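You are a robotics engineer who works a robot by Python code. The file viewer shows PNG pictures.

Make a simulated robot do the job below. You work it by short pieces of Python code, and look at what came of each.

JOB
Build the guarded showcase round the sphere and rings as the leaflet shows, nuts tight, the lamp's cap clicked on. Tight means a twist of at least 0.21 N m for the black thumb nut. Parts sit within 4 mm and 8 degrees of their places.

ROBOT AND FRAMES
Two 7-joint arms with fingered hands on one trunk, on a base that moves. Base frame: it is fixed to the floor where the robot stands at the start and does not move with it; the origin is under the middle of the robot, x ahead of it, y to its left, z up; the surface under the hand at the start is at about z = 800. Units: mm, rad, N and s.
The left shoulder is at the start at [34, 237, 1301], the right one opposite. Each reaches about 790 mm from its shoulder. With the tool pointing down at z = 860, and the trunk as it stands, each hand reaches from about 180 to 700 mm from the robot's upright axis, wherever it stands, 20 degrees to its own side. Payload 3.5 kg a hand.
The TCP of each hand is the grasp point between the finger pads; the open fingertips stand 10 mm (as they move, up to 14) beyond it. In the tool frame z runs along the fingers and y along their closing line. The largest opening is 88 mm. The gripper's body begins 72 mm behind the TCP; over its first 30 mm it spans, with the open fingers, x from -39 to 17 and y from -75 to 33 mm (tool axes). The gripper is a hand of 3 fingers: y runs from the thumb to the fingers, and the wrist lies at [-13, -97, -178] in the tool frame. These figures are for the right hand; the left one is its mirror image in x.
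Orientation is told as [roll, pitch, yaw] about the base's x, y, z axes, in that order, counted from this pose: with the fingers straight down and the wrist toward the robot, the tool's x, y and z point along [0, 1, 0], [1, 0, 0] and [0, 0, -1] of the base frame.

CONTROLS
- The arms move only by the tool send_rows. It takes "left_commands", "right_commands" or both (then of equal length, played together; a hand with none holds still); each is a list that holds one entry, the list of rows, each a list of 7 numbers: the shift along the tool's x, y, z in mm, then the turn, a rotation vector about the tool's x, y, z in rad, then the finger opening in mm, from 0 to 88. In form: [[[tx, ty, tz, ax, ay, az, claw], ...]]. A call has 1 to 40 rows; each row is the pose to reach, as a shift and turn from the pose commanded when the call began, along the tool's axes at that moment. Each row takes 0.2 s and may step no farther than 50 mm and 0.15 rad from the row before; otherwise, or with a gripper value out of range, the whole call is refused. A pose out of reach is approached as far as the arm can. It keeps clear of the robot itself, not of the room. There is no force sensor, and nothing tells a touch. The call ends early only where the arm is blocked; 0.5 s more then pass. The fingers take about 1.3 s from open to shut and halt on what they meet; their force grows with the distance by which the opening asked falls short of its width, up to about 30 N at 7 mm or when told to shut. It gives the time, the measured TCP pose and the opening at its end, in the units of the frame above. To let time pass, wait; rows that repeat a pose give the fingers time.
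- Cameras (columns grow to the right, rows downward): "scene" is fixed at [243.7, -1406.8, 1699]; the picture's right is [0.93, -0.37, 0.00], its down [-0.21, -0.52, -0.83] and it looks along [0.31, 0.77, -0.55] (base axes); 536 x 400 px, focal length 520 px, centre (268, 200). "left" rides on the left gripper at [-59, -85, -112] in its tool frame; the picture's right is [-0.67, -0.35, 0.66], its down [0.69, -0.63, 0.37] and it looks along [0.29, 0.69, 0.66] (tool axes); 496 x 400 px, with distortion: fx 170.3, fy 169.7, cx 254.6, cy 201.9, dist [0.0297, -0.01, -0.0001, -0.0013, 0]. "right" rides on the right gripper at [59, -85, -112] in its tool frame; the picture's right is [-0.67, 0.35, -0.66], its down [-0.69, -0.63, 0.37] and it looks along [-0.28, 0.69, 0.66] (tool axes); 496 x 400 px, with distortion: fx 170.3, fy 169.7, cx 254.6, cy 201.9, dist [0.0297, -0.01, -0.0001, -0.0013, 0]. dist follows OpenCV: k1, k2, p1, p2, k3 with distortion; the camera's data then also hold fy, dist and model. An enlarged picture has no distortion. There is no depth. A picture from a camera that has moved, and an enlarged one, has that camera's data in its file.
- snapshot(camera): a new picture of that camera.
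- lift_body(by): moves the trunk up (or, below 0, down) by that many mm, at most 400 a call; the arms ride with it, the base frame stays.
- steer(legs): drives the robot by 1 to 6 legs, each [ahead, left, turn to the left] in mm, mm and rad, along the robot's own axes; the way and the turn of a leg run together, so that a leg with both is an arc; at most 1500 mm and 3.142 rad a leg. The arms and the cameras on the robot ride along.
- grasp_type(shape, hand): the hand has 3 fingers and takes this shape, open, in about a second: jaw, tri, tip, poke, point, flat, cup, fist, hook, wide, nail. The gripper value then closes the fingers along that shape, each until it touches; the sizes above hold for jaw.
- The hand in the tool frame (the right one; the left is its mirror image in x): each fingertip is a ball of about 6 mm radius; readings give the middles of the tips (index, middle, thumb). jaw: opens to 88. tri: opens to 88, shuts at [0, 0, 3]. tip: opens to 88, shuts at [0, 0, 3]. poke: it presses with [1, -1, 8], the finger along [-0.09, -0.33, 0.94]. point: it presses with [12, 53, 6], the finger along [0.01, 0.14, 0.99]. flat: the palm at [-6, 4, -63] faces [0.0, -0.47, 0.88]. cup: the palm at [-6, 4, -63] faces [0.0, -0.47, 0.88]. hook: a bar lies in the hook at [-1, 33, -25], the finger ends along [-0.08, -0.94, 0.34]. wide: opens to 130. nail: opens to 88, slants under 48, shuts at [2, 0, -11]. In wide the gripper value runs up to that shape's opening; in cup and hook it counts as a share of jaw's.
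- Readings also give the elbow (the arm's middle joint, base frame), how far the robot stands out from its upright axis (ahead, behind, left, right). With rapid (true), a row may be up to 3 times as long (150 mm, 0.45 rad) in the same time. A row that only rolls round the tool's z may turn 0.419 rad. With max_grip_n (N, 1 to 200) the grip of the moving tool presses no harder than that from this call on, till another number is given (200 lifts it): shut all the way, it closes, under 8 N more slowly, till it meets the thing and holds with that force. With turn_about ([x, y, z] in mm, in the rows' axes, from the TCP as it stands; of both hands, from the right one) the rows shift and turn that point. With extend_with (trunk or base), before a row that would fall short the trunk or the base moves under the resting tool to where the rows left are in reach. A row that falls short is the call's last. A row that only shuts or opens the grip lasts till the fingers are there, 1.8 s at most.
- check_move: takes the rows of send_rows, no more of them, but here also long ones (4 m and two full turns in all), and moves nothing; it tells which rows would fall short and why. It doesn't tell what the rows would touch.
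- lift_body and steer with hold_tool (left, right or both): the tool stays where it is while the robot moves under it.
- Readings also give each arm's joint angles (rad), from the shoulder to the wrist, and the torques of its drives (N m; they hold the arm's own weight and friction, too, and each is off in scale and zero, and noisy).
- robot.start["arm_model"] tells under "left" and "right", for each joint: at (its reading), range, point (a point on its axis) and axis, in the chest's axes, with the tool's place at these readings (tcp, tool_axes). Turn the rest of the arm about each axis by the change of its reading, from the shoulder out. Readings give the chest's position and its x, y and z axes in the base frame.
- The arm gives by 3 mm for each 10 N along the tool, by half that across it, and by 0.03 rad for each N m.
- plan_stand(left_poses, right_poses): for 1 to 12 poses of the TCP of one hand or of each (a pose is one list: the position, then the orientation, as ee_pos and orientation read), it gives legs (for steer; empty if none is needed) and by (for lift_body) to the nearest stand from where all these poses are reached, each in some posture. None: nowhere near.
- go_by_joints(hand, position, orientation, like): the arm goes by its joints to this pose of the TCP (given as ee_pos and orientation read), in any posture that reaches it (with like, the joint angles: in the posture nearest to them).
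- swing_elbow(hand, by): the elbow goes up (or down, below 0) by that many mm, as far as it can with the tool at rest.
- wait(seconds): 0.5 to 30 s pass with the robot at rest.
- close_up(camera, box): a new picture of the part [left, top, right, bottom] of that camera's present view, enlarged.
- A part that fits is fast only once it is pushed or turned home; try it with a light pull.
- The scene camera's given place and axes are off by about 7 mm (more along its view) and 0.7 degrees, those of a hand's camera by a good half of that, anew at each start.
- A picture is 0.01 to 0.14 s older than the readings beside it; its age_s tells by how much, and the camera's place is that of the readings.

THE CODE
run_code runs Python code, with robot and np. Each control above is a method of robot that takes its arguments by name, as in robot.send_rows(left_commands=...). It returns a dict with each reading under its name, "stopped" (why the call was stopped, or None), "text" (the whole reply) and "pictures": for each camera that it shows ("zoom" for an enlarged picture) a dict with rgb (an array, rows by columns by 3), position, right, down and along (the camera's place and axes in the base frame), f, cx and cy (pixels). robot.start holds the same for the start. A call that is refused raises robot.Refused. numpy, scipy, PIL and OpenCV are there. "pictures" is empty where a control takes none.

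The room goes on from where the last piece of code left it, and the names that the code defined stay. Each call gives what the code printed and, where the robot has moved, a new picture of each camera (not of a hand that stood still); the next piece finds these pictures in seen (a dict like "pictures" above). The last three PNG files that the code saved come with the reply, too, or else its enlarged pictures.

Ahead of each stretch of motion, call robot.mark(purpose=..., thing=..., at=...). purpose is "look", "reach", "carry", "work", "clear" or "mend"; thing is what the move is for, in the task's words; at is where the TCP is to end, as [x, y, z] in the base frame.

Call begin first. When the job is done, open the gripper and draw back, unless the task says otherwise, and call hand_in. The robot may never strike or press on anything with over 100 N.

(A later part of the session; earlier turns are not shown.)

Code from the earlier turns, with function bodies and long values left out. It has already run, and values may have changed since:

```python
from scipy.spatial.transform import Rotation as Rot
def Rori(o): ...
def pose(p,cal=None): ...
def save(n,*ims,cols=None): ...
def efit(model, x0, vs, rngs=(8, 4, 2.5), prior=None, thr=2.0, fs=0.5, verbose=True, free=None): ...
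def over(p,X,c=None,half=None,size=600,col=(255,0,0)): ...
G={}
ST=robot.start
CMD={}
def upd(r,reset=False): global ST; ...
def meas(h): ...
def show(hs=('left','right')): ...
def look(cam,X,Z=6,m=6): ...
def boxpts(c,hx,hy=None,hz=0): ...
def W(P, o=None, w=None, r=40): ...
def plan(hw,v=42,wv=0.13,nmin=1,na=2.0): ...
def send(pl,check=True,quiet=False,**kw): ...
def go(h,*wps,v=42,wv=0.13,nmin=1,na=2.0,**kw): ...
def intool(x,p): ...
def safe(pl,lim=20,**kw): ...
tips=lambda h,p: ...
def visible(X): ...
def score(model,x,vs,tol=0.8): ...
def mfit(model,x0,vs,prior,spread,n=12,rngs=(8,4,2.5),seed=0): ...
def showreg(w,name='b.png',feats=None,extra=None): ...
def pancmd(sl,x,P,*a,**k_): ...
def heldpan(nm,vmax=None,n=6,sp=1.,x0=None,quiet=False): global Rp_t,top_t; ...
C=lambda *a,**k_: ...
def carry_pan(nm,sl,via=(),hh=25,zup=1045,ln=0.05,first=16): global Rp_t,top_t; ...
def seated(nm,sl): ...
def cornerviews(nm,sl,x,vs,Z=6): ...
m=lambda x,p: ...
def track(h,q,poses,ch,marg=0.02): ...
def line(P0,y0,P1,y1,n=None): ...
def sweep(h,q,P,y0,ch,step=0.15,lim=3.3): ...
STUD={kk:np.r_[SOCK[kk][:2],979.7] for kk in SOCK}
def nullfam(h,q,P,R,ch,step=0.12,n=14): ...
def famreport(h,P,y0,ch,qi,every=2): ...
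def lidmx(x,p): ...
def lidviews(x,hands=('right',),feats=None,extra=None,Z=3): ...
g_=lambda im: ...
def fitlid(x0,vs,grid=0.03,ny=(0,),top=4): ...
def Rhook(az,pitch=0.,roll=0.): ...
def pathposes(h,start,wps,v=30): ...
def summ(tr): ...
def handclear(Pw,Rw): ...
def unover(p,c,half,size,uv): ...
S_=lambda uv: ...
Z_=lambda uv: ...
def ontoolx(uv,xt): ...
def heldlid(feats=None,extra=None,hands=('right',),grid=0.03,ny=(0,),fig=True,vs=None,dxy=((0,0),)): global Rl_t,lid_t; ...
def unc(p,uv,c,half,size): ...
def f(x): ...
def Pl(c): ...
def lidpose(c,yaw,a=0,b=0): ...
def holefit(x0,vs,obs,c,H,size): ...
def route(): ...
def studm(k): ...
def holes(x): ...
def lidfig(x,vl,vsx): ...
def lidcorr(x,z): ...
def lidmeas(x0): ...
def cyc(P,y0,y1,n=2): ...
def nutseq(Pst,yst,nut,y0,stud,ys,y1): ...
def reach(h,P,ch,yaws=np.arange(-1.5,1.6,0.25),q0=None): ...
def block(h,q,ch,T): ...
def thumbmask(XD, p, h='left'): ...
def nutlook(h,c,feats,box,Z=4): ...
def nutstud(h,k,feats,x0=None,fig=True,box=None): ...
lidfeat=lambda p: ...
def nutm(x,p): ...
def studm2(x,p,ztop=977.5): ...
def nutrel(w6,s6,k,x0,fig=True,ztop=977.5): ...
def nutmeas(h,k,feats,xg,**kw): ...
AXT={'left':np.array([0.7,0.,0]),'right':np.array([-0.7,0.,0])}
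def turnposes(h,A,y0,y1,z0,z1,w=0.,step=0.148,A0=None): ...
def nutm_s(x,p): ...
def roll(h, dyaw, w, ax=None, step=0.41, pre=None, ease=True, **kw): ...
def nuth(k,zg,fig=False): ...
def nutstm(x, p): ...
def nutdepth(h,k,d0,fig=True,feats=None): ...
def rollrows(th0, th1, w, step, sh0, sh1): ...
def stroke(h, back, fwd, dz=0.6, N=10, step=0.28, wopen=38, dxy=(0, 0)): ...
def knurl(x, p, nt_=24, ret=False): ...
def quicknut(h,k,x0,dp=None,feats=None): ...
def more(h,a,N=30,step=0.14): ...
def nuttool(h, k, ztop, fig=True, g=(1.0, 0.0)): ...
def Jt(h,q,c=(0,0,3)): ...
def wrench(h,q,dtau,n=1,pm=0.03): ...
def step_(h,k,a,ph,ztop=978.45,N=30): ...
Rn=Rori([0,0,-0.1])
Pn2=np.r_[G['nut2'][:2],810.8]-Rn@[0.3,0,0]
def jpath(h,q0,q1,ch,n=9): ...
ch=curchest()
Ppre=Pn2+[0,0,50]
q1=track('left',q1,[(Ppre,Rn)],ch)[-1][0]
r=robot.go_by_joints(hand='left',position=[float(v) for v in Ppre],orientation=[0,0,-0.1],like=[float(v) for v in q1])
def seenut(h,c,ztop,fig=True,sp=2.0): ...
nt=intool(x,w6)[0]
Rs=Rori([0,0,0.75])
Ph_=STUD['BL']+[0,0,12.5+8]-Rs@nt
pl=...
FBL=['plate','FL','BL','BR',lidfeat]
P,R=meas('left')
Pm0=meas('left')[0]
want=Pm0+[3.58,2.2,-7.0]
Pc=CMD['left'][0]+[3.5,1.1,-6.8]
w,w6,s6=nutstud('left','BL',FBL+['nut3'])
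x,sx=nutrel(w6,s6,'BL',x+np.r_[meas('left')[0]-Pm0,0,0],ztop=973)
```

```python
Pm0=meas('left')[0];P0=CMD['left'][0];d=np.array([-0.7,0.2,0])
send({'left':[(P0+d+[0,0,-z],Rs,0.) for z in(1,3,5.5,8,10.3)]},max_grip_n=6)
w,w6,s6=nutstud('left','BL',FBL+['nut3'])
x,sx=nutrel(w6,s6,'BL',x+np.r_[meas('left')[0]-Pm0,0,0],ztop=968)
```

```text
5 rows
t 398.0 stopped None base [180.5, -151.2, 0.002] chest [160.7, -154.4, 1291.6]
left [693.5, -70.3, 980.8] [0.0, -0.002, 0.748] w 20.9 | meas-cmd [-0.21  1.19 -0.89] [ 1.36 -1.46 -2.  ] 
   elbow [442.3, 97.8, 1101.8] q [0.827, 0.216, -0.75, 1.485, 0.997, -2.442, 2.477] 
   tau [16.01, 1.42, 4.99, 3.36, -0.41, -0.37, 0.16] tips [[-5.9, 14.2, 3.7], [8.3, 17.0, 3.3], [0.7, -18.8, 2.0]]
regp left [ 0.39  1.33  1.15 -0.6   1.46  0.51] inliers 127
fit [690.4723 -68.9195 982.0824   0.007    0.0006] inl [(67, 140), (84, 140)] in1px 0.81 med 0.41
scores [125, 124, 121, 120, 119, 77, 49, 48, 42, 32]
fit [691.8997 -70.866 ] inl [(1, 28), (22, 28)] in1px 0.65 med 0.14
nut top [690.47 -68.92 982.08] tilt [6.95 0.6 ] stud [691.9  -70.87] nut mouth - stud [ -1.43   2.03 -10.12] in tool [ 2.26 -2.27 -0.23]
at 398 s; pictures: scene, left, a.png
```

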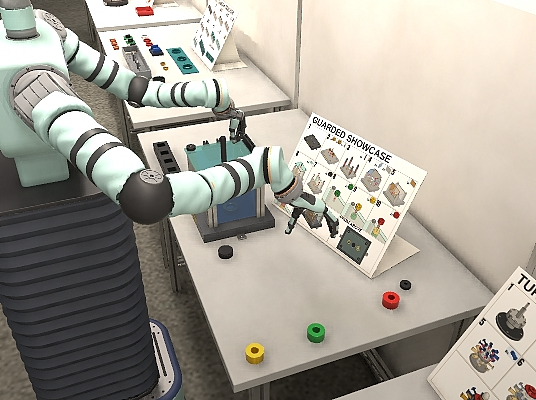

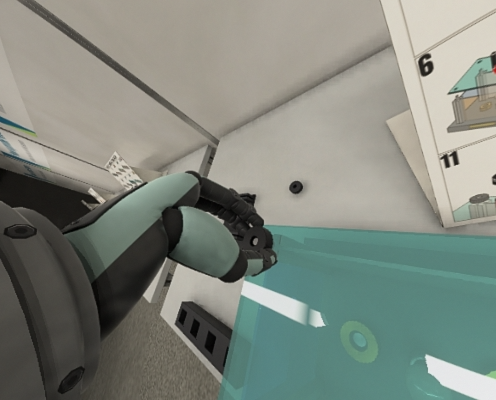

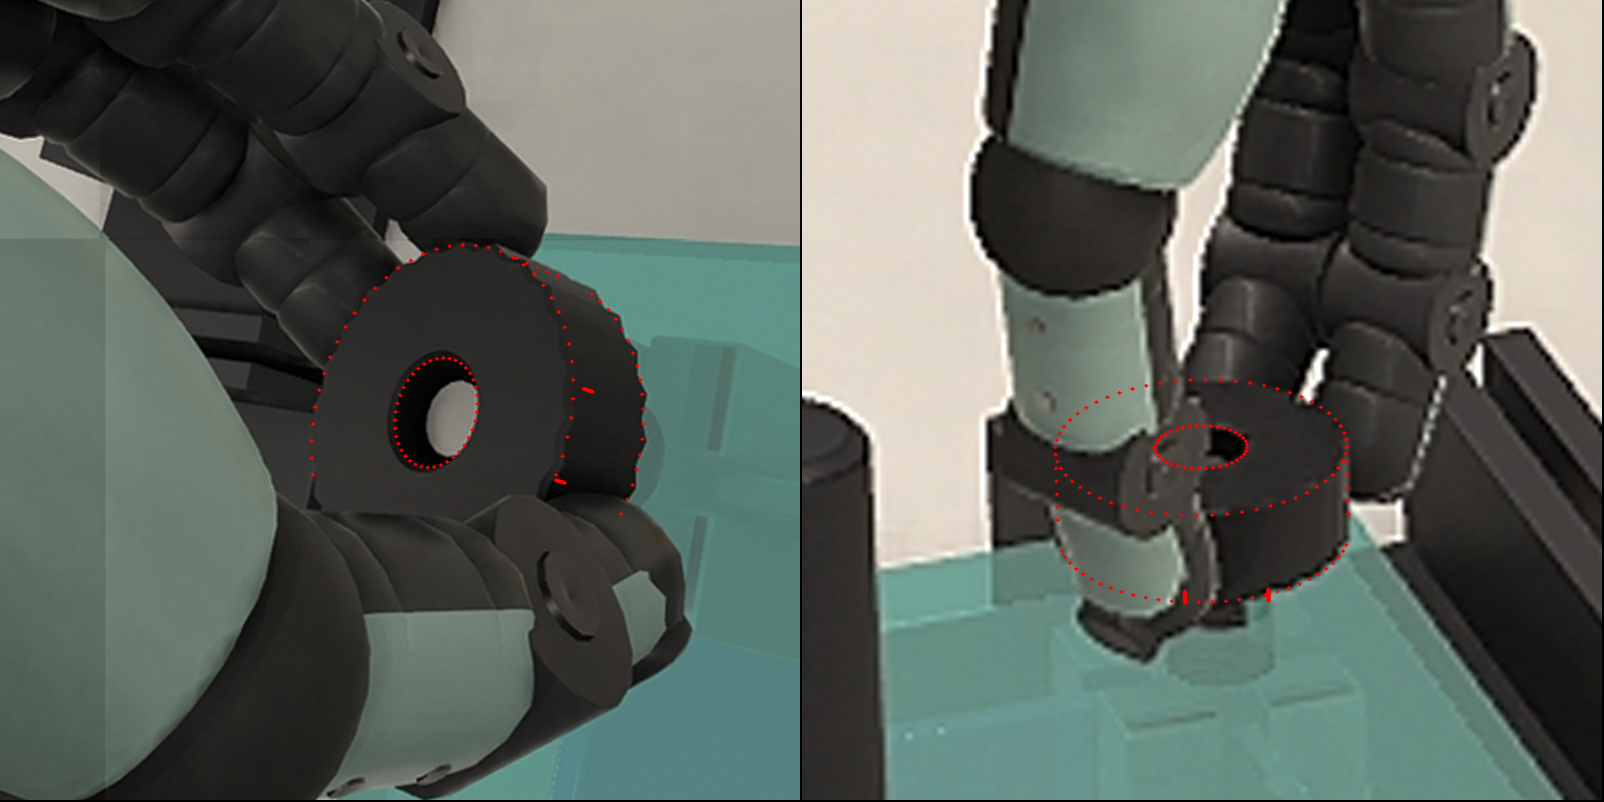

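```python
robot.mark(purpose='work',thing='thumb nut',at=[690.3,-70.3,978.0])
y,w6,s6=nutdepth('left','BL',2.5,feats=FBL+['nut3'],fig=False)
AXT['left']=np.array([2.3,-1.0,0]);P0=CMD['left'][0]
send({'left':[(P0+[-0.5,0,-1.0],Rs,0.)]},max_grip_n=8,quiet=True)
roll('left',-2.9,0,step=0.28);show(('left',))
y,w6,s6=nutdepth('left','BL',1.8,feats=FBL+['nut3'])
```

```text
regp left [ 0.32  1.54  1.23 -1.4   1.06  0.73] inliers 131
fit [690.4135 -68.7122 982.009    0.0095   0.0057] inl [(66, 140), (88, 140)] in1px 0.82 med 0.40
scores [125, 123, 120, 120, 114, 111, 107, 101]
depth 2.5041049451339146 [(59, np.float64(1.55)), (61, np.float64(2.17)), (74, np.float64(2.5)), (74, np.float64(2.5)), (72, np.float64(2.53))] nut [690.41 -68.71 982.01] [9.52 5.72] in tool [ 2.33 -2.22 -0.15]
t 401.2 stopped None base [180.5, -151.2, 0.002] chest [160.9, -153.4, 1292.8]
left [689.2, -68.7, 980.2] [0.003, 0.0, -2.148] w 20.7 | meas-cmd [ 0.77  1.37 -0.49] [-1.64 -2.51  2.  ] 
   elbow [496.2, 135.6, 1194.7] q [1.134, 0.436, -0.942, 0.862, 2.347, -1.836, -1.058] 
   tau [21.19, 3.1, 5.87, 1.99, 0.16, 0.81, 0.07] tips [[-4.3, 14.0, 2.8], [8.8, 16.2, 2.9], [-1.2, -17.4, 2.8]]
regp left [-1.54  0.67 -3.07 -3.53  7.25  5.35] inliers 187
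fit [692.5365 -70.4691 980.8364   0.0205  -0.0258] inl [(52, 140), (70, 140)] in1px 0.75 med 0.51
scores [75, 72, 64, 41, 35, 31, 31, 23]
depth 1.8889511848123788 [(36, np.float64(1.15)), (39, np.float64(1.39)), (42, np.float64(1.87)), (41, np.float64(1.91)), (44, np.float64(1.89))] nut [692.54 -70.47 980.84] [ 20.46 -25.76] in tool [ 5.43 -1.03 -3.38]
at 401 s; pictures: scene, left, a.png
```

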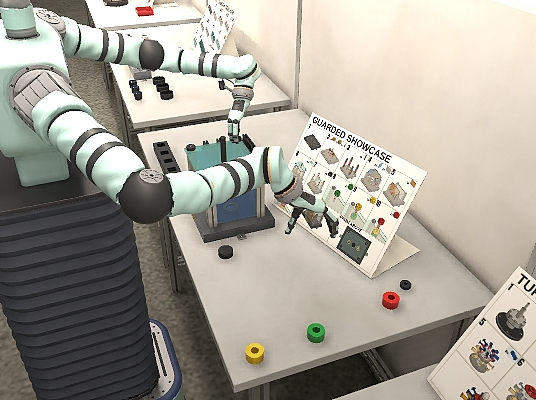

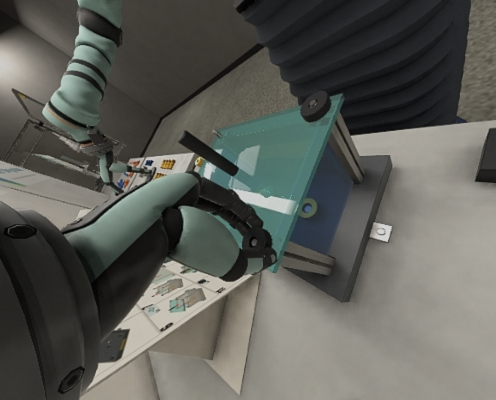

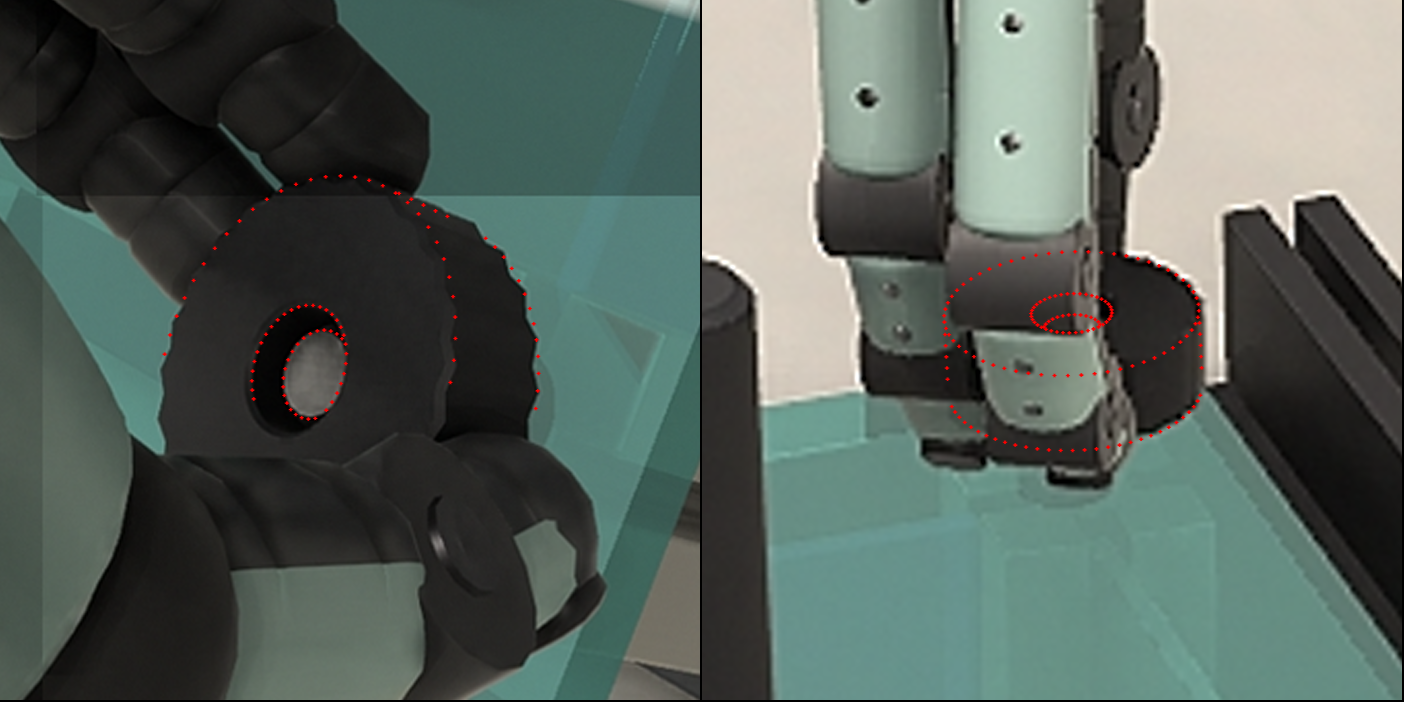

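```python
def strokeA(h,A,back,fwd,dz,N=10,**kw):
    P0,R0,_=CMD[h];d=np.array(A)-(P0+R0@AXT[h])[:2];stroke(h,back,fwd,dz=dz,N=N,dxy=d,**kw)
def depth1(h,k,d0,fig=True):
    # hand camera only
    t_,ph,x,w6=nuttool(h,k,979.7+d0,fig=False);c=[]
    for d in d0+np.array([-1,-0.5,0,0.5,1]):
        y=efit(nutstm,np.r_[x,d],[w6],prior=[0,0,0,0,0,2],rngs=(4,2.5),verbose=False);c.append((score(nutstm,y,[w6]),y))
    y=max(c,key=lambda r:r[0])[1];print('   depth %.2f'%y[5],[(a,round(float(b[5]),2)) for a,b in c])
    if fig: save('a.png',over(w6,visible(nutstm(y,w6)[0]),c=y[:3],half=190,size=600))
    return y[5],t_,ph
AXT['left']=np.array([0.5,0.3,0]);A=np.array([690.5,-70.2]);d=1.89
for i in range(2):
    strokeA('left',A,2.9,2.9,0.45);d,t_,ph=depth1('left','BL',d-0.58)
```

```text
t 408.4 stopped None base [180.5, -151.2, 0.002] chest [163.1, -155.2, 1293.0]
left [689.4, -69.1, 980.5] [0.005, -0.001, -2.147] w 20.0 | meas-cmd [-0.85  0.58  0.26] [-3.57 -3.64  3.  ] 
   elbow [495.0, 134.8, 1199.9] q [1.152, 0.449, -0.993, 0.859, 2.381, -1.798, -1.087] 
   tau [20.25, 3.94, 5.44, 1.48, 0.13, 0.49, 0.12] tips [[-5.5, 14.7, 3.2], [9.7, 16.1, 2.2], [0.1, -18.4, 2.5]]
fit [693.2406 -70.0585 981.01     0.       0.    ] inl [(70, 140)] in1px 0.71 med 0.38
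scores [45, 16, 14, 13, 13, 12, 12, 11, 9, 9, 7, 6]
nut in tool [ 3.75 -1.29 -0.49] knurl [  0.09   0.17 344.  ]
   depth 1.01 [(63, 1.01), (63, 1.03), (63, 1.34), (63, 1.36), (63, 1.36)]
t 415.4 stopped None base [180.5, -151.2, 0.002] chest [161.1, -153.6, 1292.0]
left [691.6, -71.5, 979.2] [0.007, -0.009, -2.154] w 21.7 | meas-cmd [ 1.35 -1.82 -0.59] [-11.37  -0.91  -3.97] 
   elbow [497.9, 135.5, 1201.4] q [1.168, 0.449, -1.026, 0.841, 2.416, -1.791, -1.11] 
   tau [21.82, 3.77, 6.25, 1.31, 0.28, 0.84, 0.13] tips [[-5.0, 17.1, 3.8], [9.7, 16.1, 2.2], [0.0, -16.8, 1.4]]
fit [691.3386 -71.7898 980.1278   0.       0.    ] inl [(76, 140)] in1px 0.82 med 0.46
scores [51, 50, 49, 48, 48, 47, 46, 46, 41, 18, 8, 6]
nut in tool [-0.05  0.39 -0.92] knurl [ -0.12   0.18 397.  ]
   depth 0.50 [(66, 0.47), (67, 0.51), (69, 0.5), (66, 0.64), (68, 0.62)]
at 415 s; pictures: scene, a.png
```

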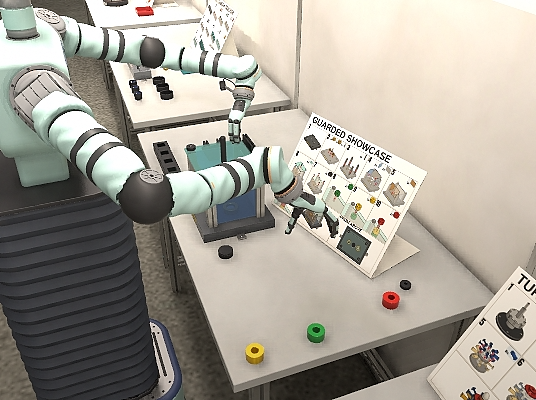

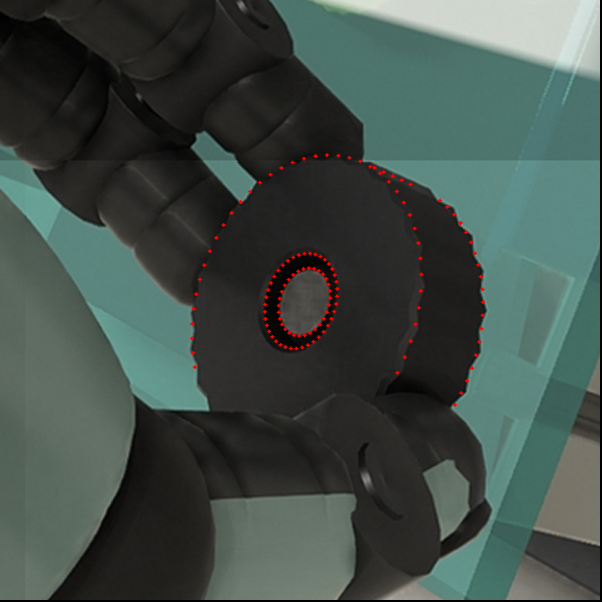

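```python
for i in range(3):
    strokeA('left',A,2.9,2.9,0.5);d,t_,ph=depth1('left','BL',d-0.55,fig=False)
```

```text
t 422.8 stopped None base [180.5, -151.2, 0.002] chest [160.2, -152.5, 1293.1]
left [690.5, -68.8, 979.5] [0.002, 0.0, -2.151] w 21.2 | meas-cmd [0.25 0.88 0.21] [-1.1  -1.67 -1.  ] 
   elbow [499.1, 132.7, 1208.9] q [1.183, 0.454, -1.077, 0.841, 2.436, -1.759, -1.124] 
   tau [21.56, 3.28, 6.18, 1.89, 0.25, 0.5, 0.11] tips [[-5.0, 15.5, 3.9], [9.7, 16.1, 2.2], [-0.6, -17.2, 1.8]]
fit [692.5951 -70.837  979.6483   0.       0.    ] inl [(69, 140)] in1px 0.78 med 0.30
scores [57, 54, 52, 18, 16, 15, 14, 14, 9, 8, 7, 5]
nut in tool [ 2.87  0.56 -0.14] knurl [ -0.11   0.17 336.  ]
   depth 0.15 [(68, -1.35), (72, -0.13), (73, 0.15), (73, -0.09), (73, 0.16)]
t 429.6 stopped None base [180.5, -151.2, 0.002] chest [160.6, -153.5, 1290.8]
left [691.6, -69.8, 977.2] [0.006, -0.006, -2.149] w 20.6 | meas-cmd [ 1.35 -0.12 -1.59] [-8.3  -1.74  1.02] 
   elbow [501.8, 136.7, 1210.7] q [1.194, 0.466, -1.108, 0.845, 2.464, -1.738, -1.138] 
   tau [22.04, 3.27, 6.36, 1.14, 0.22, 0.63, 0.08] tips [[-6.7, 15.6, 4.2], [8.9, 15.5, 3.1], [-0.6, -17.2, 1.8]]
fit [690.6904 -71.9213 979.3004   0.       0.    ] inl [(67, 140)] in1px 0.78 med 0.48
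scores [55, 54, 49, 46, 42, 40, 24, 13, 10, 5, 4, 1]
nut in tool [ 0.41  2.29 -2.08] knurl [  0.01   0.19 407.  ]
   depth -0.66 [(73, -0.66), (72, -0.72), (73, -0.68), (71, -0.68), (52, 1.04)]
t 436.9 stopped None base [180.5, -151.2, 0.002] chest [161.1, -153.6, 1290.7]
left [690.3, -70.4, 978.8] [0.0, -0.005, -2.149] w 20.6 | meas-cmd [ 0.05 -0.72  0.51] [-4.19  2.73  1.  ] 
   elbow [503.0, 135.0, 1215.0] q [1.213, 0.471, -1.157, 0.845, 2.499, -1.714, -1.152] 
   tau [20.98, 3.27, 5.33, 1.25, 0.24, 0.4, 0.21] tips [[-4.7, 17.0, 3.1], [8.9, 15.5, 3.1], [-1.3, -16.7, 3.5]]
fit [691.7835 -71.9758 978.4896   0.       0.    ] inl [(71, 140)] in1px 0.68 med 0.60
scores [44, 44, 39, 36, 32, 16, 13, 11, 10, 7, 7, 7]
nut in tool [2.1  0.51 0.31] knurl [  0.09   0.17 344.  ]
   depth -1.17 [(57, -1.35), (61, -1.17), (60, -1.14), (60, -1.16), (61, -1.16)]
at 437 s; pictures: scene, 3192_zoom.png, 3193_zoom.png, 3194_zoom.png
```

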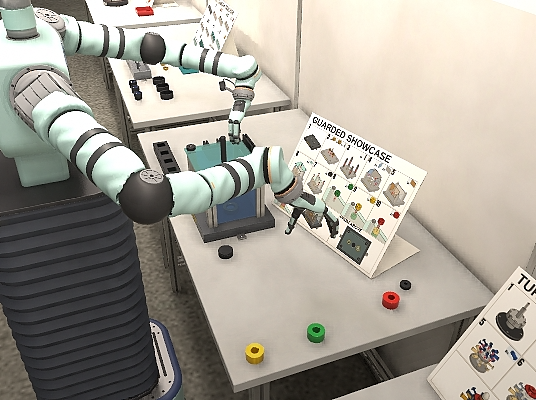

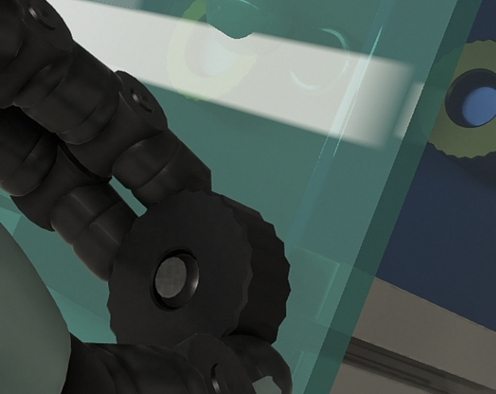

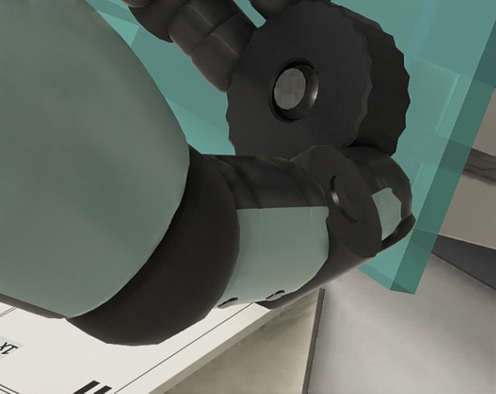

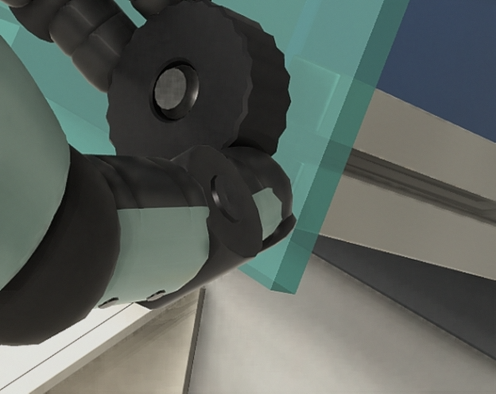

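```python
strokeA('left',A,2.9,0.9,0.6,N=14);d,t_,ph=depth1('left','BL',-1.33)
```

```text
t 442.8 stopped None base [180.5, -151.2, 0.002] chest [160.7, -154.1, 1292.9]
left [688.8, -69.7, 977.2] [0.003, 0.001, -0.152] w 20.1 | meas-cmd [-1.33  0.95 -0.49] [ 3.12  0.54 -2.  ] 
   elbow [474.2, 215.8, 1214.0] q [1.115, 0.723, -1.304, 1.735, 1.009, -1.36, 1.653] 
   tau [17.82, 4.63, 9.05, 0.63, -0.58, -0.14, 0.18] tips [[-6.0, 16.2, 2.8], [9.1, 16.9, 2.7], [-0.1, -16.3, 3.2]]
fit [691.4214 -69.984  978.37     0.       0.    ] inl [(73, 140)] in1px 0.79 med 0.47
scores [53, 51, 50, 49, 10, 9, 8, 7, 7, 7, 4, 2]
nut in tool [ 0.12  2.63 -1.17] knurl [ -0.04   0.2  405.  ]
   depth -1.38 [(66, -1.4), (67, -1.38), (68, -1.38), (67, -1.35), (68, -1.32)]
at 443 s; pictures: scene, left, a.png
```

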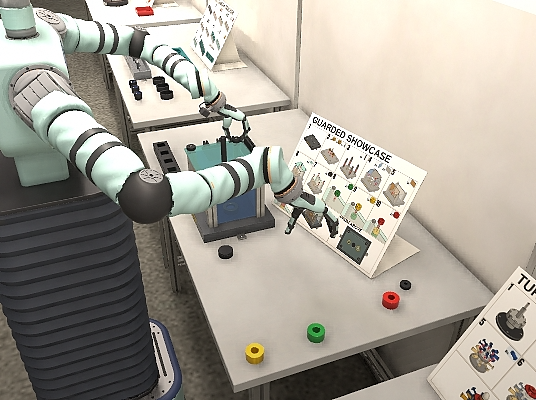

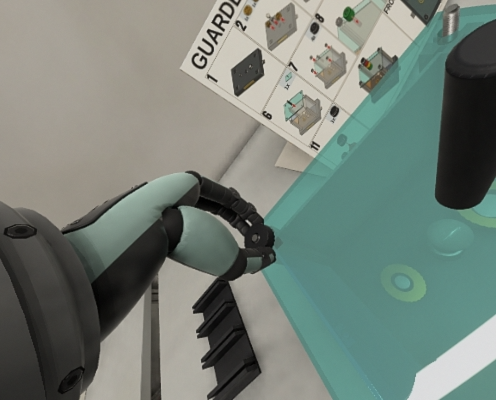

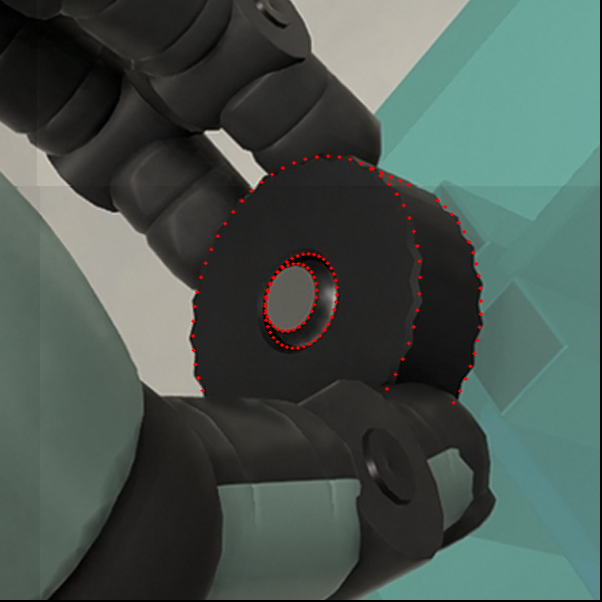

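```python
TOOTH=2*np.pi/24
def tighten(h,k,ph,lag=0.,goal=0.25,nmax=6,amax=0.42,TB=None):
    TB=np.array(ST[h+'_joint torques']) if TB is None else TB
    for i in range(nmax):
        a=float(np.clip((goal+0.015-lag)/0.3,0.14,amax));y0=ST[h+'_orientation'][2]
        more(h,a,N=30);t_,p1,xq,wq=nuttool(h,k,978.4)
        dl=((p1-ph)+a+0.07)%TOOTH-0.07;lag+=dl;ph=p1
        print('   step %.2f lag +%.3f = %.3f  twist by lag %.2f'%(a,dl,lag,1.55*(lag-0.05)),'wrench',wrench(h,ST[h+'_joint angles'],np.array(ST[h+'_joint torques'])-TB)[0])
        tp=ST[h+'_fingertips']
        if lag>=goal or abs(t_[0])>3.2 or min(tp[0][1],tp[1][1])<9 or abs(tp[2][0])>4.3: break
    return ph,lag
ph,lag=tighten('left','BL',ph,nmax=3)
```

```text
yaw -0.57 defl 0 tau [19.13, 6.79, 9.13, -1.15, -0.75, -0.26, 0.09] tips [[-2.2, 13.2, 1.4], [11.5, 16.9, 3.2], [1.0, -14.8, 1.7]] None
fit [687.9121 -73.3147 978.4      0.       0.    ] inl [(15, 140)] in1px 0.73 med 0.73
scores [11, 11, 10, 9, 8, 7, 7, 6, 6, 6, 4, 2]
nut in tool [0.04 0.46 0.7 ] knurl [ -0.     0.12 149.  ]
   step 0.42 lag +-0.063 = -0.063  twist by lag -0.18 wrench [ 2.06  0.33 -0.62  0.   -0.01  0.01]
yaw -0.994 defl -4 tau [17.61, 9.72, 6.98, -2.7, -0.71, -1.48, -0.08] tips [[-4.0, 3.8, 1.3], [8.9, 9.7, 1.8], [-7.5, 4.8, -3.1]] None
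fit [692.6931 -74.7547 978.4      0.       0.    ] inl [(18, 140)] in1px 0.89 med 0.36
scores [15, 12, 9, 8, 8, 8, 7, 7, 6, 5, 5, 4]
nut in tool [ 2.76 -0.04 -1.31] knurl [  0.05   0.02 135.  ]
   step 0.42 lag +-0.056 = -0.119  twist by lag -0.26 wrench [ 3.   -9.6  -2.35 -0.   -0.01  0.03]
at 445 s; pictures: scene, left, a.png
```

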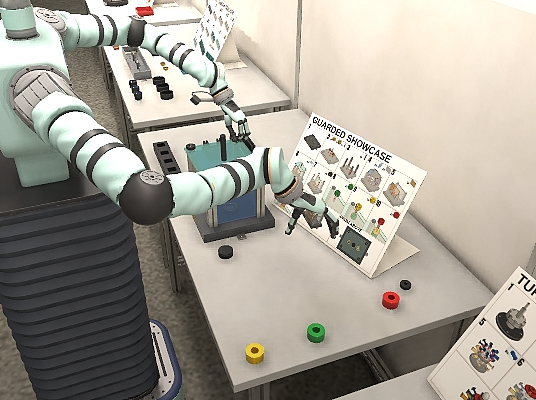

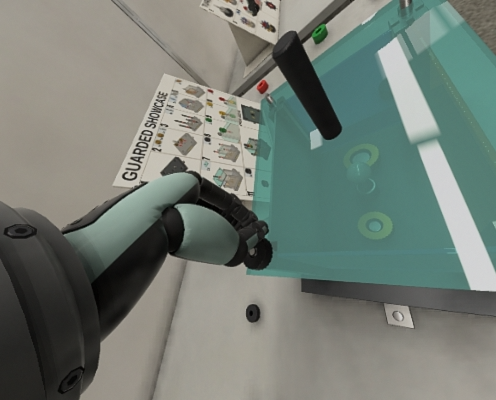

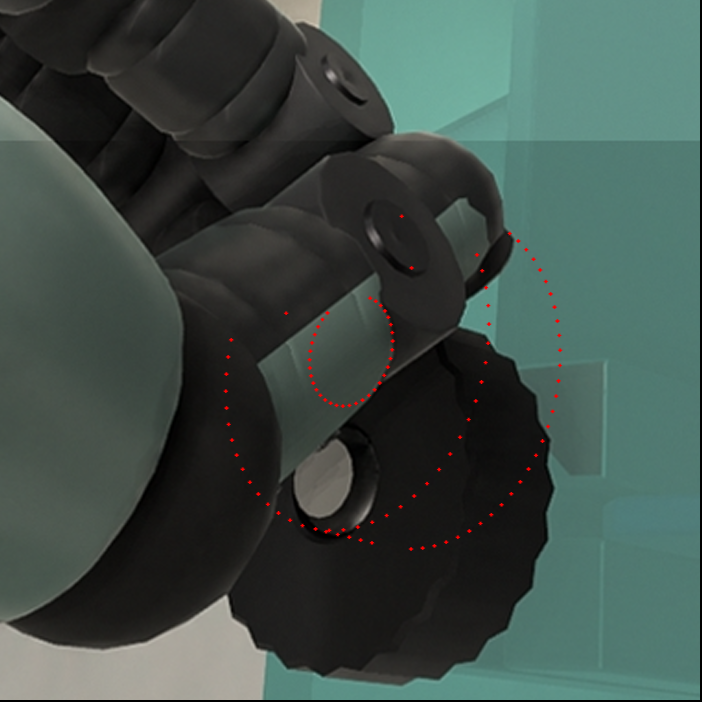

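```python
robot.mark(purpose='mend',thing='thumb nut',at=[690.5,-70.2,977.6])
show(('left',));P0,R0,_=CMD['left'];e=meas('left')[0]-P0
send({'left':[(P0+[e[0]*0.3,e[1]*0.3,3],R0,10.),(P0+[0,0,6],R0,24.),(P0+[0,0,7],R0,38.),(P0+[0,0,3],R0,40.),(P0+[0,0,-0.3],R0,38.)]})
def nuttool(h,k,ztop,fig=True,g=(1.,0.)):
    w6=look(h,boxpts(STUD[k]+[0,0,0],28,28,18),Z=6);w6['dp']=np.zeros(6);P,R=meas(h);c=[]
    for a in(-6,-3,0,3,6):
        for b in(-4.5,-1.5,1.5,4.5):
            try: y=efit(nutm,np.r_[(P+R@[a,b,0])[:2],ztop,0,0],[w6],prior=[4,4,0,0,0],rngs=(12,7,4,2.5),verbose=False);c.append((score(nutm,y,[w6]),y))
            except Exception: pass
    sc,x=max(c,key=lambda r:r[0]);kn=knurl(x,w6);global NSC;NSC=(sc,kn[1])
    print('nut in tool',intool(x,w6)[0],'score',sc,'knurl',np.round(kn,3),'meas-cmd (tool)',R.T@(P-CMD[h][0]))
    if fig: save('a.png',over(w6,np.vstack([visible(nutm(x,w6)[0]),tips(h,w6)]),c=x[:3],half=190,size=600))
    return intool(x,w6)[0],kn[0],x,w6
d,t_,ph=depth1('left','BL',-1.35)
```

```text
t 445.1 stopped None base [180.6, -151.3, 0.002] chest [161.1, -156.1, 1293.5]
left [690.4, -76.3, 977.1] [-0.004, -0.003, -0.994] w 7.8 | meas-cmd [ 0.48 -6.08 -0.59] [-4.7   1.71 -4.01] 
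   elbow [475.6, 234.1, 1243.3] q [1.187, 0.817, -1.386, 1.567, 1.564, -0.742, 0.209] 
   tau [17.61, 9.72, 6.98, -2.7, -0.71, -1.48, -0.08] tips [[-4.0, 3.8, 1.3], [8.9, 9.7, 1.8], [-7.5, 4.8, -3.1]]
5 rows
t 446.6 stopped None base [180.6, -151.1, 0.002] chest [161.0, -152.9, 1291.7]
left [689.9, -68.6, 977.4] [0.0, -0.002, -0.99] w 39.5 | meas-cmd [-0.02  1.62  0.01] [-1.67 -1.1  -0.  ] 
   elbow [470.8, 233.8, 1242.9] q [1.185, 0.824, -1.386, 1.567, 1.566, -0.745, 0.208] 
   tau [17.06, 4.57, 7.52, 0.14, -0.15, 0.64, 0.13] tips [[-5.8, 25.4, 3.1], [9.2, 24.6, 4.8], [1.6, -27.9, 2.9]]
nut in tool [ 0.29  1.23 -0.95] score 60 knurl [ -0.07   0.2  600.  ] meas-cmd (tool) [ 0.88 -1.37 -0.01]
   depth -1.36 [(75, -1.51), (77, -1.36), (77, -1.36), (77, -1.36), (75, -1.34)]
at 447 s; pictures: scene, left, a.png
```

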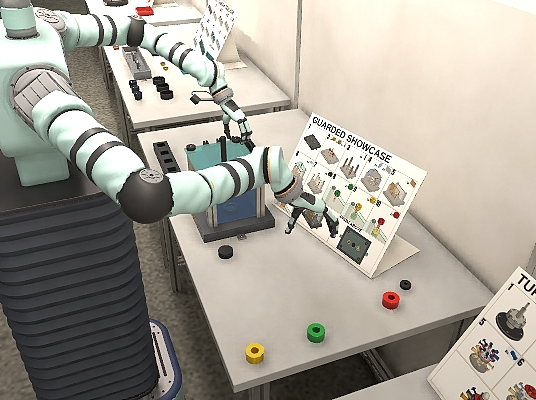

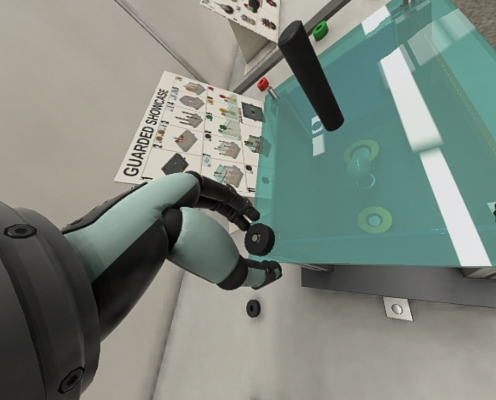

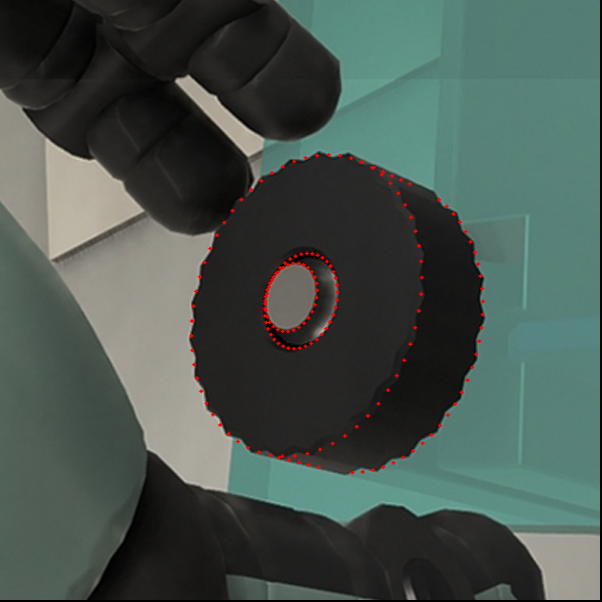

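```python
s6=look('scene',boxpts(STUD['BL']+[0,0,5],45,45,35));P,R=meas('left');tp=P+np.array(ST['left_fingertips'])@R.T
o,Rc_=pose(s6)
def ball(c,r=6): 
    d=(c-o)/np.linalg.norm(c-o);u=np.cross(d,[0,0,1]);u/=np.linalg.norm(u);v=np.cross(u,d);t=np.linspace(0,2*np.pi,24,endpoint=False)[:,None];return c+r*(np.cos(t)*u+np.sin(t)*v)
xn=np.r_[STUD['BL'][:2],978.4,0,0]
save('a.png',over(s6,np.vstack([ball(c) for c in tp]+[visible(nutm(xn,s6)[0])]),c=STUD['BL']+[0,0,-3],half=85,size=1000));print(tp)
```

```text
[[698.99 -93.02 974.35]
 [711.09 -84.13 972.65]
 [675.93 -44.4  974.44]]
at 447 s; pictures: a.png
```

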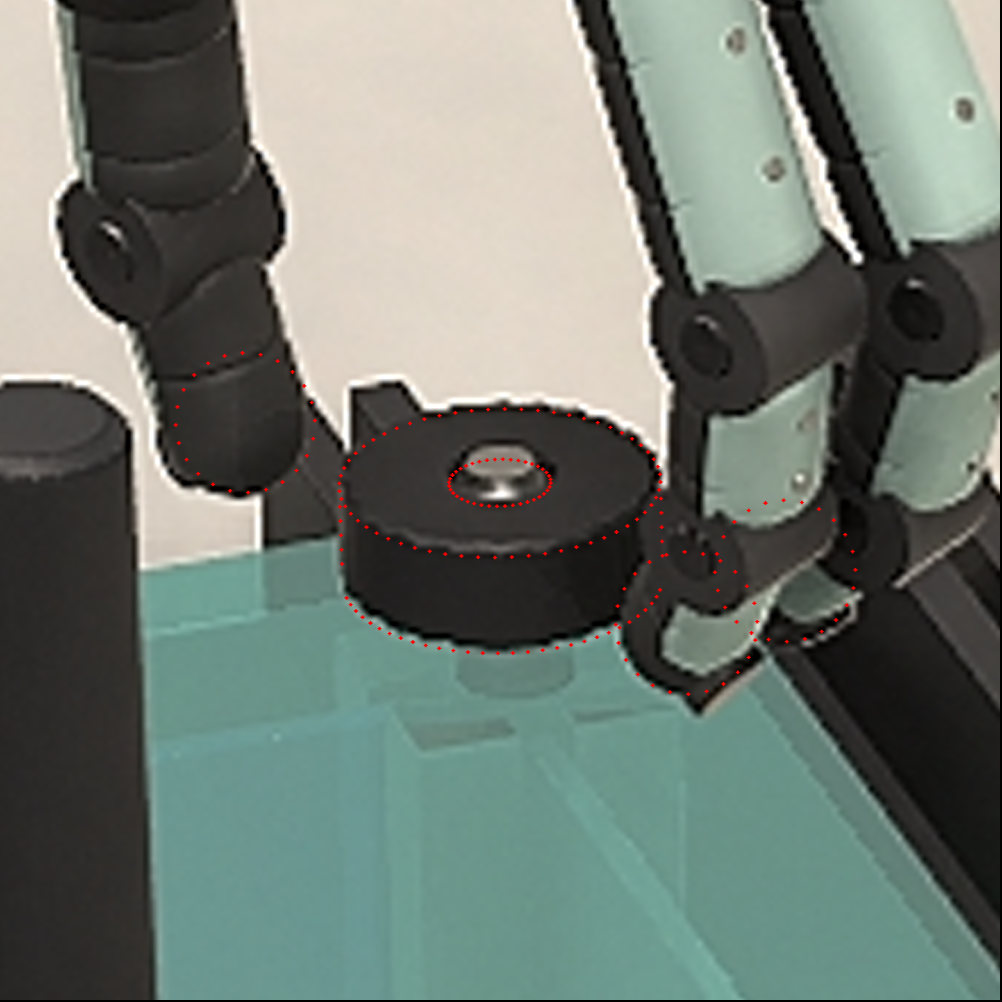

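```python
def more(h,a,N=30,step=0.14,sh=(0,0,0)):
    ax=AXT[h];P0,R0,_=CMD[h];n=int(np.ceil(a/step));sh=np.array(sh,float);rows=[[*map(float,sh*(i+1)/n),0,0,float(a*(i+1)/n),0.] for i in range(n)]
    r=robot.send_rows(**{h+'_commands':[rows]},turn_about=[float(v) for v in ax],max_grip_n=N);upd(r)
    R1=R0@Rot.from_rotvec([0,0,a]).as_matrix();CMD[h]=[P0+R0@(ax+sh)-R1@ax,R1,0.]
    print('yaw',ST[h+'_orientation'][2],'defl %.0f'%(Rot.from_matrix(meas(h)[1]@R1.T).as_rotvec()[2]*1e3),'tau',ST[h+'_joint torques'],'tips',ST[h+'_fingertips'],r['stopped'])
def tighten(h,k,ph,t_,lag=0.,goal=0.25,nmax=6,amax=0.28,TB=None,N=24):
    TB=np.array(ST[h+'_joint torques']) if TB is None else TB
    for i in range(nmax):
        a=float(np.clip((goal+0.015-lag)/0.3,0.14,amax));e=t_[0]-AXT[h][0]
        more(h,a,N=N,sh=(0.5*e if abs(e)>0.8 else 0,0,0));t_,p1,xq,wq=nuttool(h,k,978.4)
        dl=((p1-ph)+a+0.06)%TOOTH-0.06;lag+=dl;ph=p1
        print('   step %.2f lag +%.3f = %.3f  twist by lag %.2f'%(a,dl,lag,1.55*(lag-0.05)),'wrench',wrench(h,ST[h+'_joint angles'],np.array(ST[h+'_joint torques'])-TB)[0])
        tp=ST[h+'_fingertips']
        if lag>=goal or NSC[0]<24 or abs(t_[0]-AXT[h][0])>2.8 or min(tp[0][1],tp[1][1])<9.5 or abs(tp[2][0])>4.3: break
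    return ph,t_,lag
robot.mark(purpose='work',thing='thumb nut',at=[690.5,-70.2,976.2])
TB=np.array(ST['left_joint torques']);AXT['left']=np.array([0.3,0.8,0])
P0,R0,_=CMD['left'];Pc=P0+[0,0,-1.3]
send({'left':[(Pc,R0,34.)]},quiet=True);send({'left':[(Pc,R0,0.)]},max_grip_n=24)
t_,ph,xq,wq=nuttool('left','BL',978.4)
ph,t_,lag=tighten('left','BL',ph,t_,nmax=2,TB=TB)
```

```text
1 rows
t 448.8 stopped None base [180.5, -151.2, 0.002] chest [160.8, -153.1, 1291.7]
left [688.8, -69.5, 975.1] [-0.003, 0.002, -0.989] w 19.1 | meas-cmd [-1.12  0.72 -0.99] [0.02 3.61 1.  ] 
   elbow [473.3, 232.6, 1238.6] q [1.183, 0.82, -1.386, 1.562, 1.567, -0.744, 0.204] 
   tau [19.48, 4.99, 8.62, 0.23, -0.15, 0.76, 0.17] tips [[-4.8, 16.8, 2.7], [10.7, 15.3, 2.6], [0.0, -17.0, 2.1]]
nut in tool [ 2.44  2.03 -3.31] score 48 knurl [ -0.06   0.2  374.  ] meas-cmd (tool) [-0.53 -1.22  1.  ]
yaw -1.269 defl 1 tau [17.35, 4.82, 8.44, -0.24, -0.24, 0.6, 0.04] tips [[-4.8, 16.8, 2.7], [8.9, 14.7, 2.7], [-1.7, -16.6, 2.5]] None
nut in tool [ 0.2   3.63 -2.32] score 48 knurl [ -0.06   0.19 392.  ] meas-cmd (tool) [ 1.01 -0.49 -0.01]
   step 0.28 lag +0.027 = 0.027  twist by lag -0.04 wrench [ 0.73 -0.68 -1.48  0.   -0.    0.09]
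yaw -1.548 defl 2 tau [20.31, 4.38, 8.35, 0.58, 0.04, 0.8, 0.1] tips [[-4.8, 16.8, 2.7], [8.9, 14.7, 2.7], [-1.7, -16.6, 2.5]] None
nut in tool [ 0.09  2.1  -2.2 ] score 46 knurl [ -0.07   0.14 374.  ] meas-cmd (tool) [ 0.63 -0.83 -0.11]
   step 0.28 lag +-0.001 = 0.027  twist by lag -0.04 wrench [ 0.24 -0.12 -3.86  0.    0.    0.09]
at 450 s; pictures: scene, left, a.png
```

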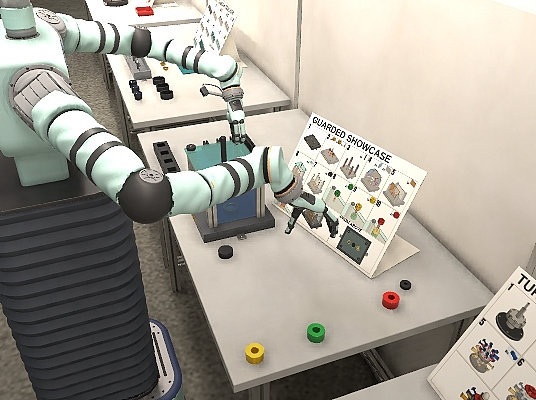

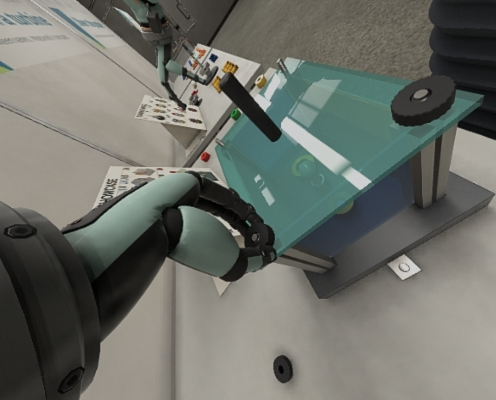

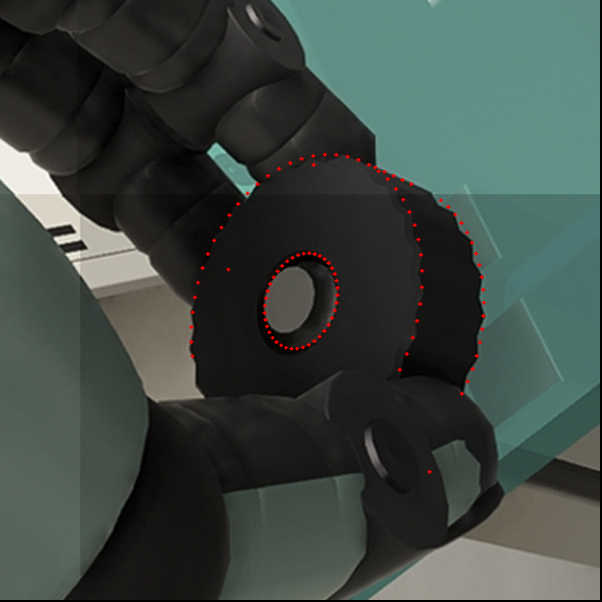

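```python
ph,t_,lag=tighten('left','BL',ph,t_,lag=lag,nmax=3,TB=TB,amax=0.2)
```

```text
yaw -1.744 defl 6 tau [19.91, 3.58, 6.86, 0.58, -0.01, 0.81, 0.06] tips [[-4.8, 16.8, 2.7], [8.9, 14.7, 2.7], [-1.7, -16.6, 2.5]] None
nut in tool [ 0.49  1.73 -2.49] score 46 knurl [ -0.02   0.15 368.  ] meas-cmd (tool) [ 0.22 -0.75  0.19]
   step 0.20 lag +-0.006 = 0.021  twist by lag -0.05 wrench [ 0.77  1.14 -0.77  0.01 -0.    0.1 ]
yaw -1.95 defl -0 tau [20.32, 3.01, 6.3, 0.64, 0.17, 0.79, 0.0] tips [[-4.8, 16.8, 2.7], [8.9, 14.7, 2.7], [0.1, -16.3, 2.6]] None
nut in tool [ 1.07  2.38 -2.7 ] score 48 knurl [  0.02   0.15 378.  ] meas-cmd (tool) [-0.27 -0.63  0.4 ]
   step 0.20 lag +-0.024 = -0.003  twist by lag -0.08 wrench [ 0.8   1.67 -0.84  0.   -0.    0.18]
yaw -2.152 defl -2 tau [20.75, 2.88, 6.52, 1.41, 0.19, 0.78, -0.02] tips [[-4.8, 16.8, 2.7], [8.9, 14.7, 2.7], [-0.3, -15.5, 2.3]] None
nut in tool [ 1.39  1.09 -2.59] score 45 knurl [  0.1    0.18 349.  ] meas-cmd (tool) [-0.16 -0.62  0.29]
   step 0.20 lag +0.016 = 0.012  twist by lag -0.06 wrench [ 1.09  1.51 -1.66  0.01 -0.    0.22]
at 453 s; pictures: scene, left, a.png
```

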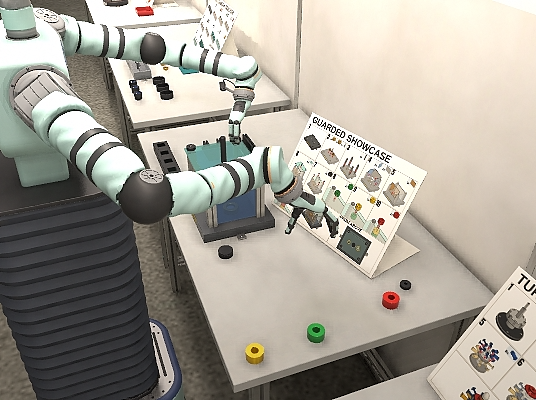

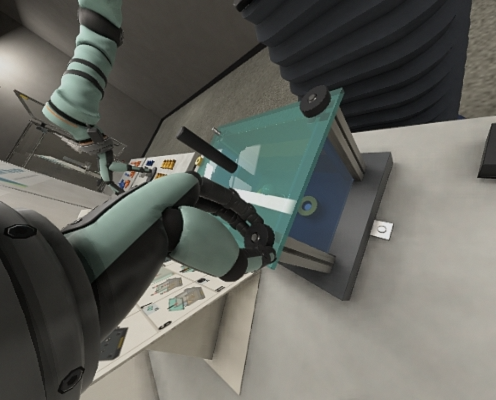

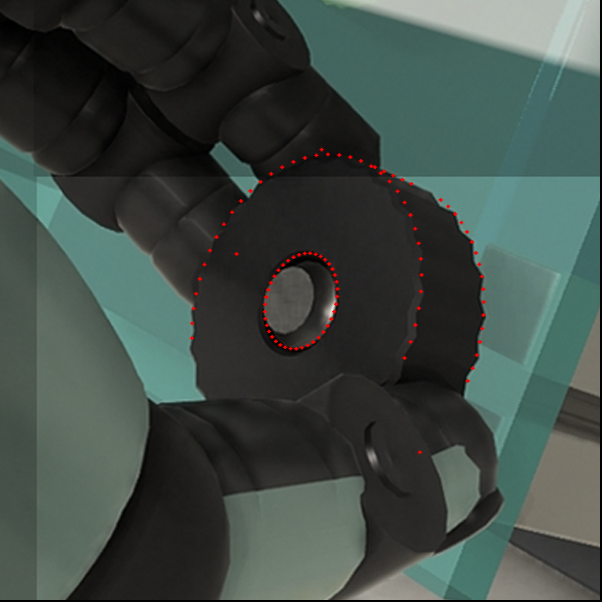

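```python
print('phase before',ph)
P0,R0,_=CMD['left'];print('axis',P0+R0@AXT['left'])
strokeA('left',np.array([690.8,-70.3]),1.3,0,0.0)
TB=np.array(ST['left_joint torques'])
d,t_,ph=depth1('left','BL',-1.4)
```

```text
phase before 0.09738273992860202
axis [691.5  -70.14 976.09]
t 455.2 stopped None base [180.5, -151.2, 0.002] chest [160.3, -151.7, 1292.9]
left [691.6, -70.0, 976.2] [-0.004, 0.003, -0.85] w 38.0 | meas-cmd [ 1.55 -0.1   0.11] [-0.39  4.99  0.01] 
   elbow [477.4, 233.1, 1256.1] q [1.244, 0.831, -1.482, 1.611, 1.382, -0.703, 0.525] 
   tau [16.74, 4.59, 7.54, 0.52, 0.01, 0.32, 0.16] tips [[-5.4, 25.1, 3.6], [10.4, 25.0, 2.8], [0.0, -25.6, 3.7]]
nut in tool [-1.27  0.06 -2.1 ] score 66 knurl [  0.11   0.2  604.  ] meas-cmd (tool) [ 1.1   1.1  -0.11]
   depth -1.43 [(85, -1.41), (86, -1.43), (84, -1.51), (85, -1.4), (85, -1.42)]
at 455 s; pictures: scene, left, a.png
```

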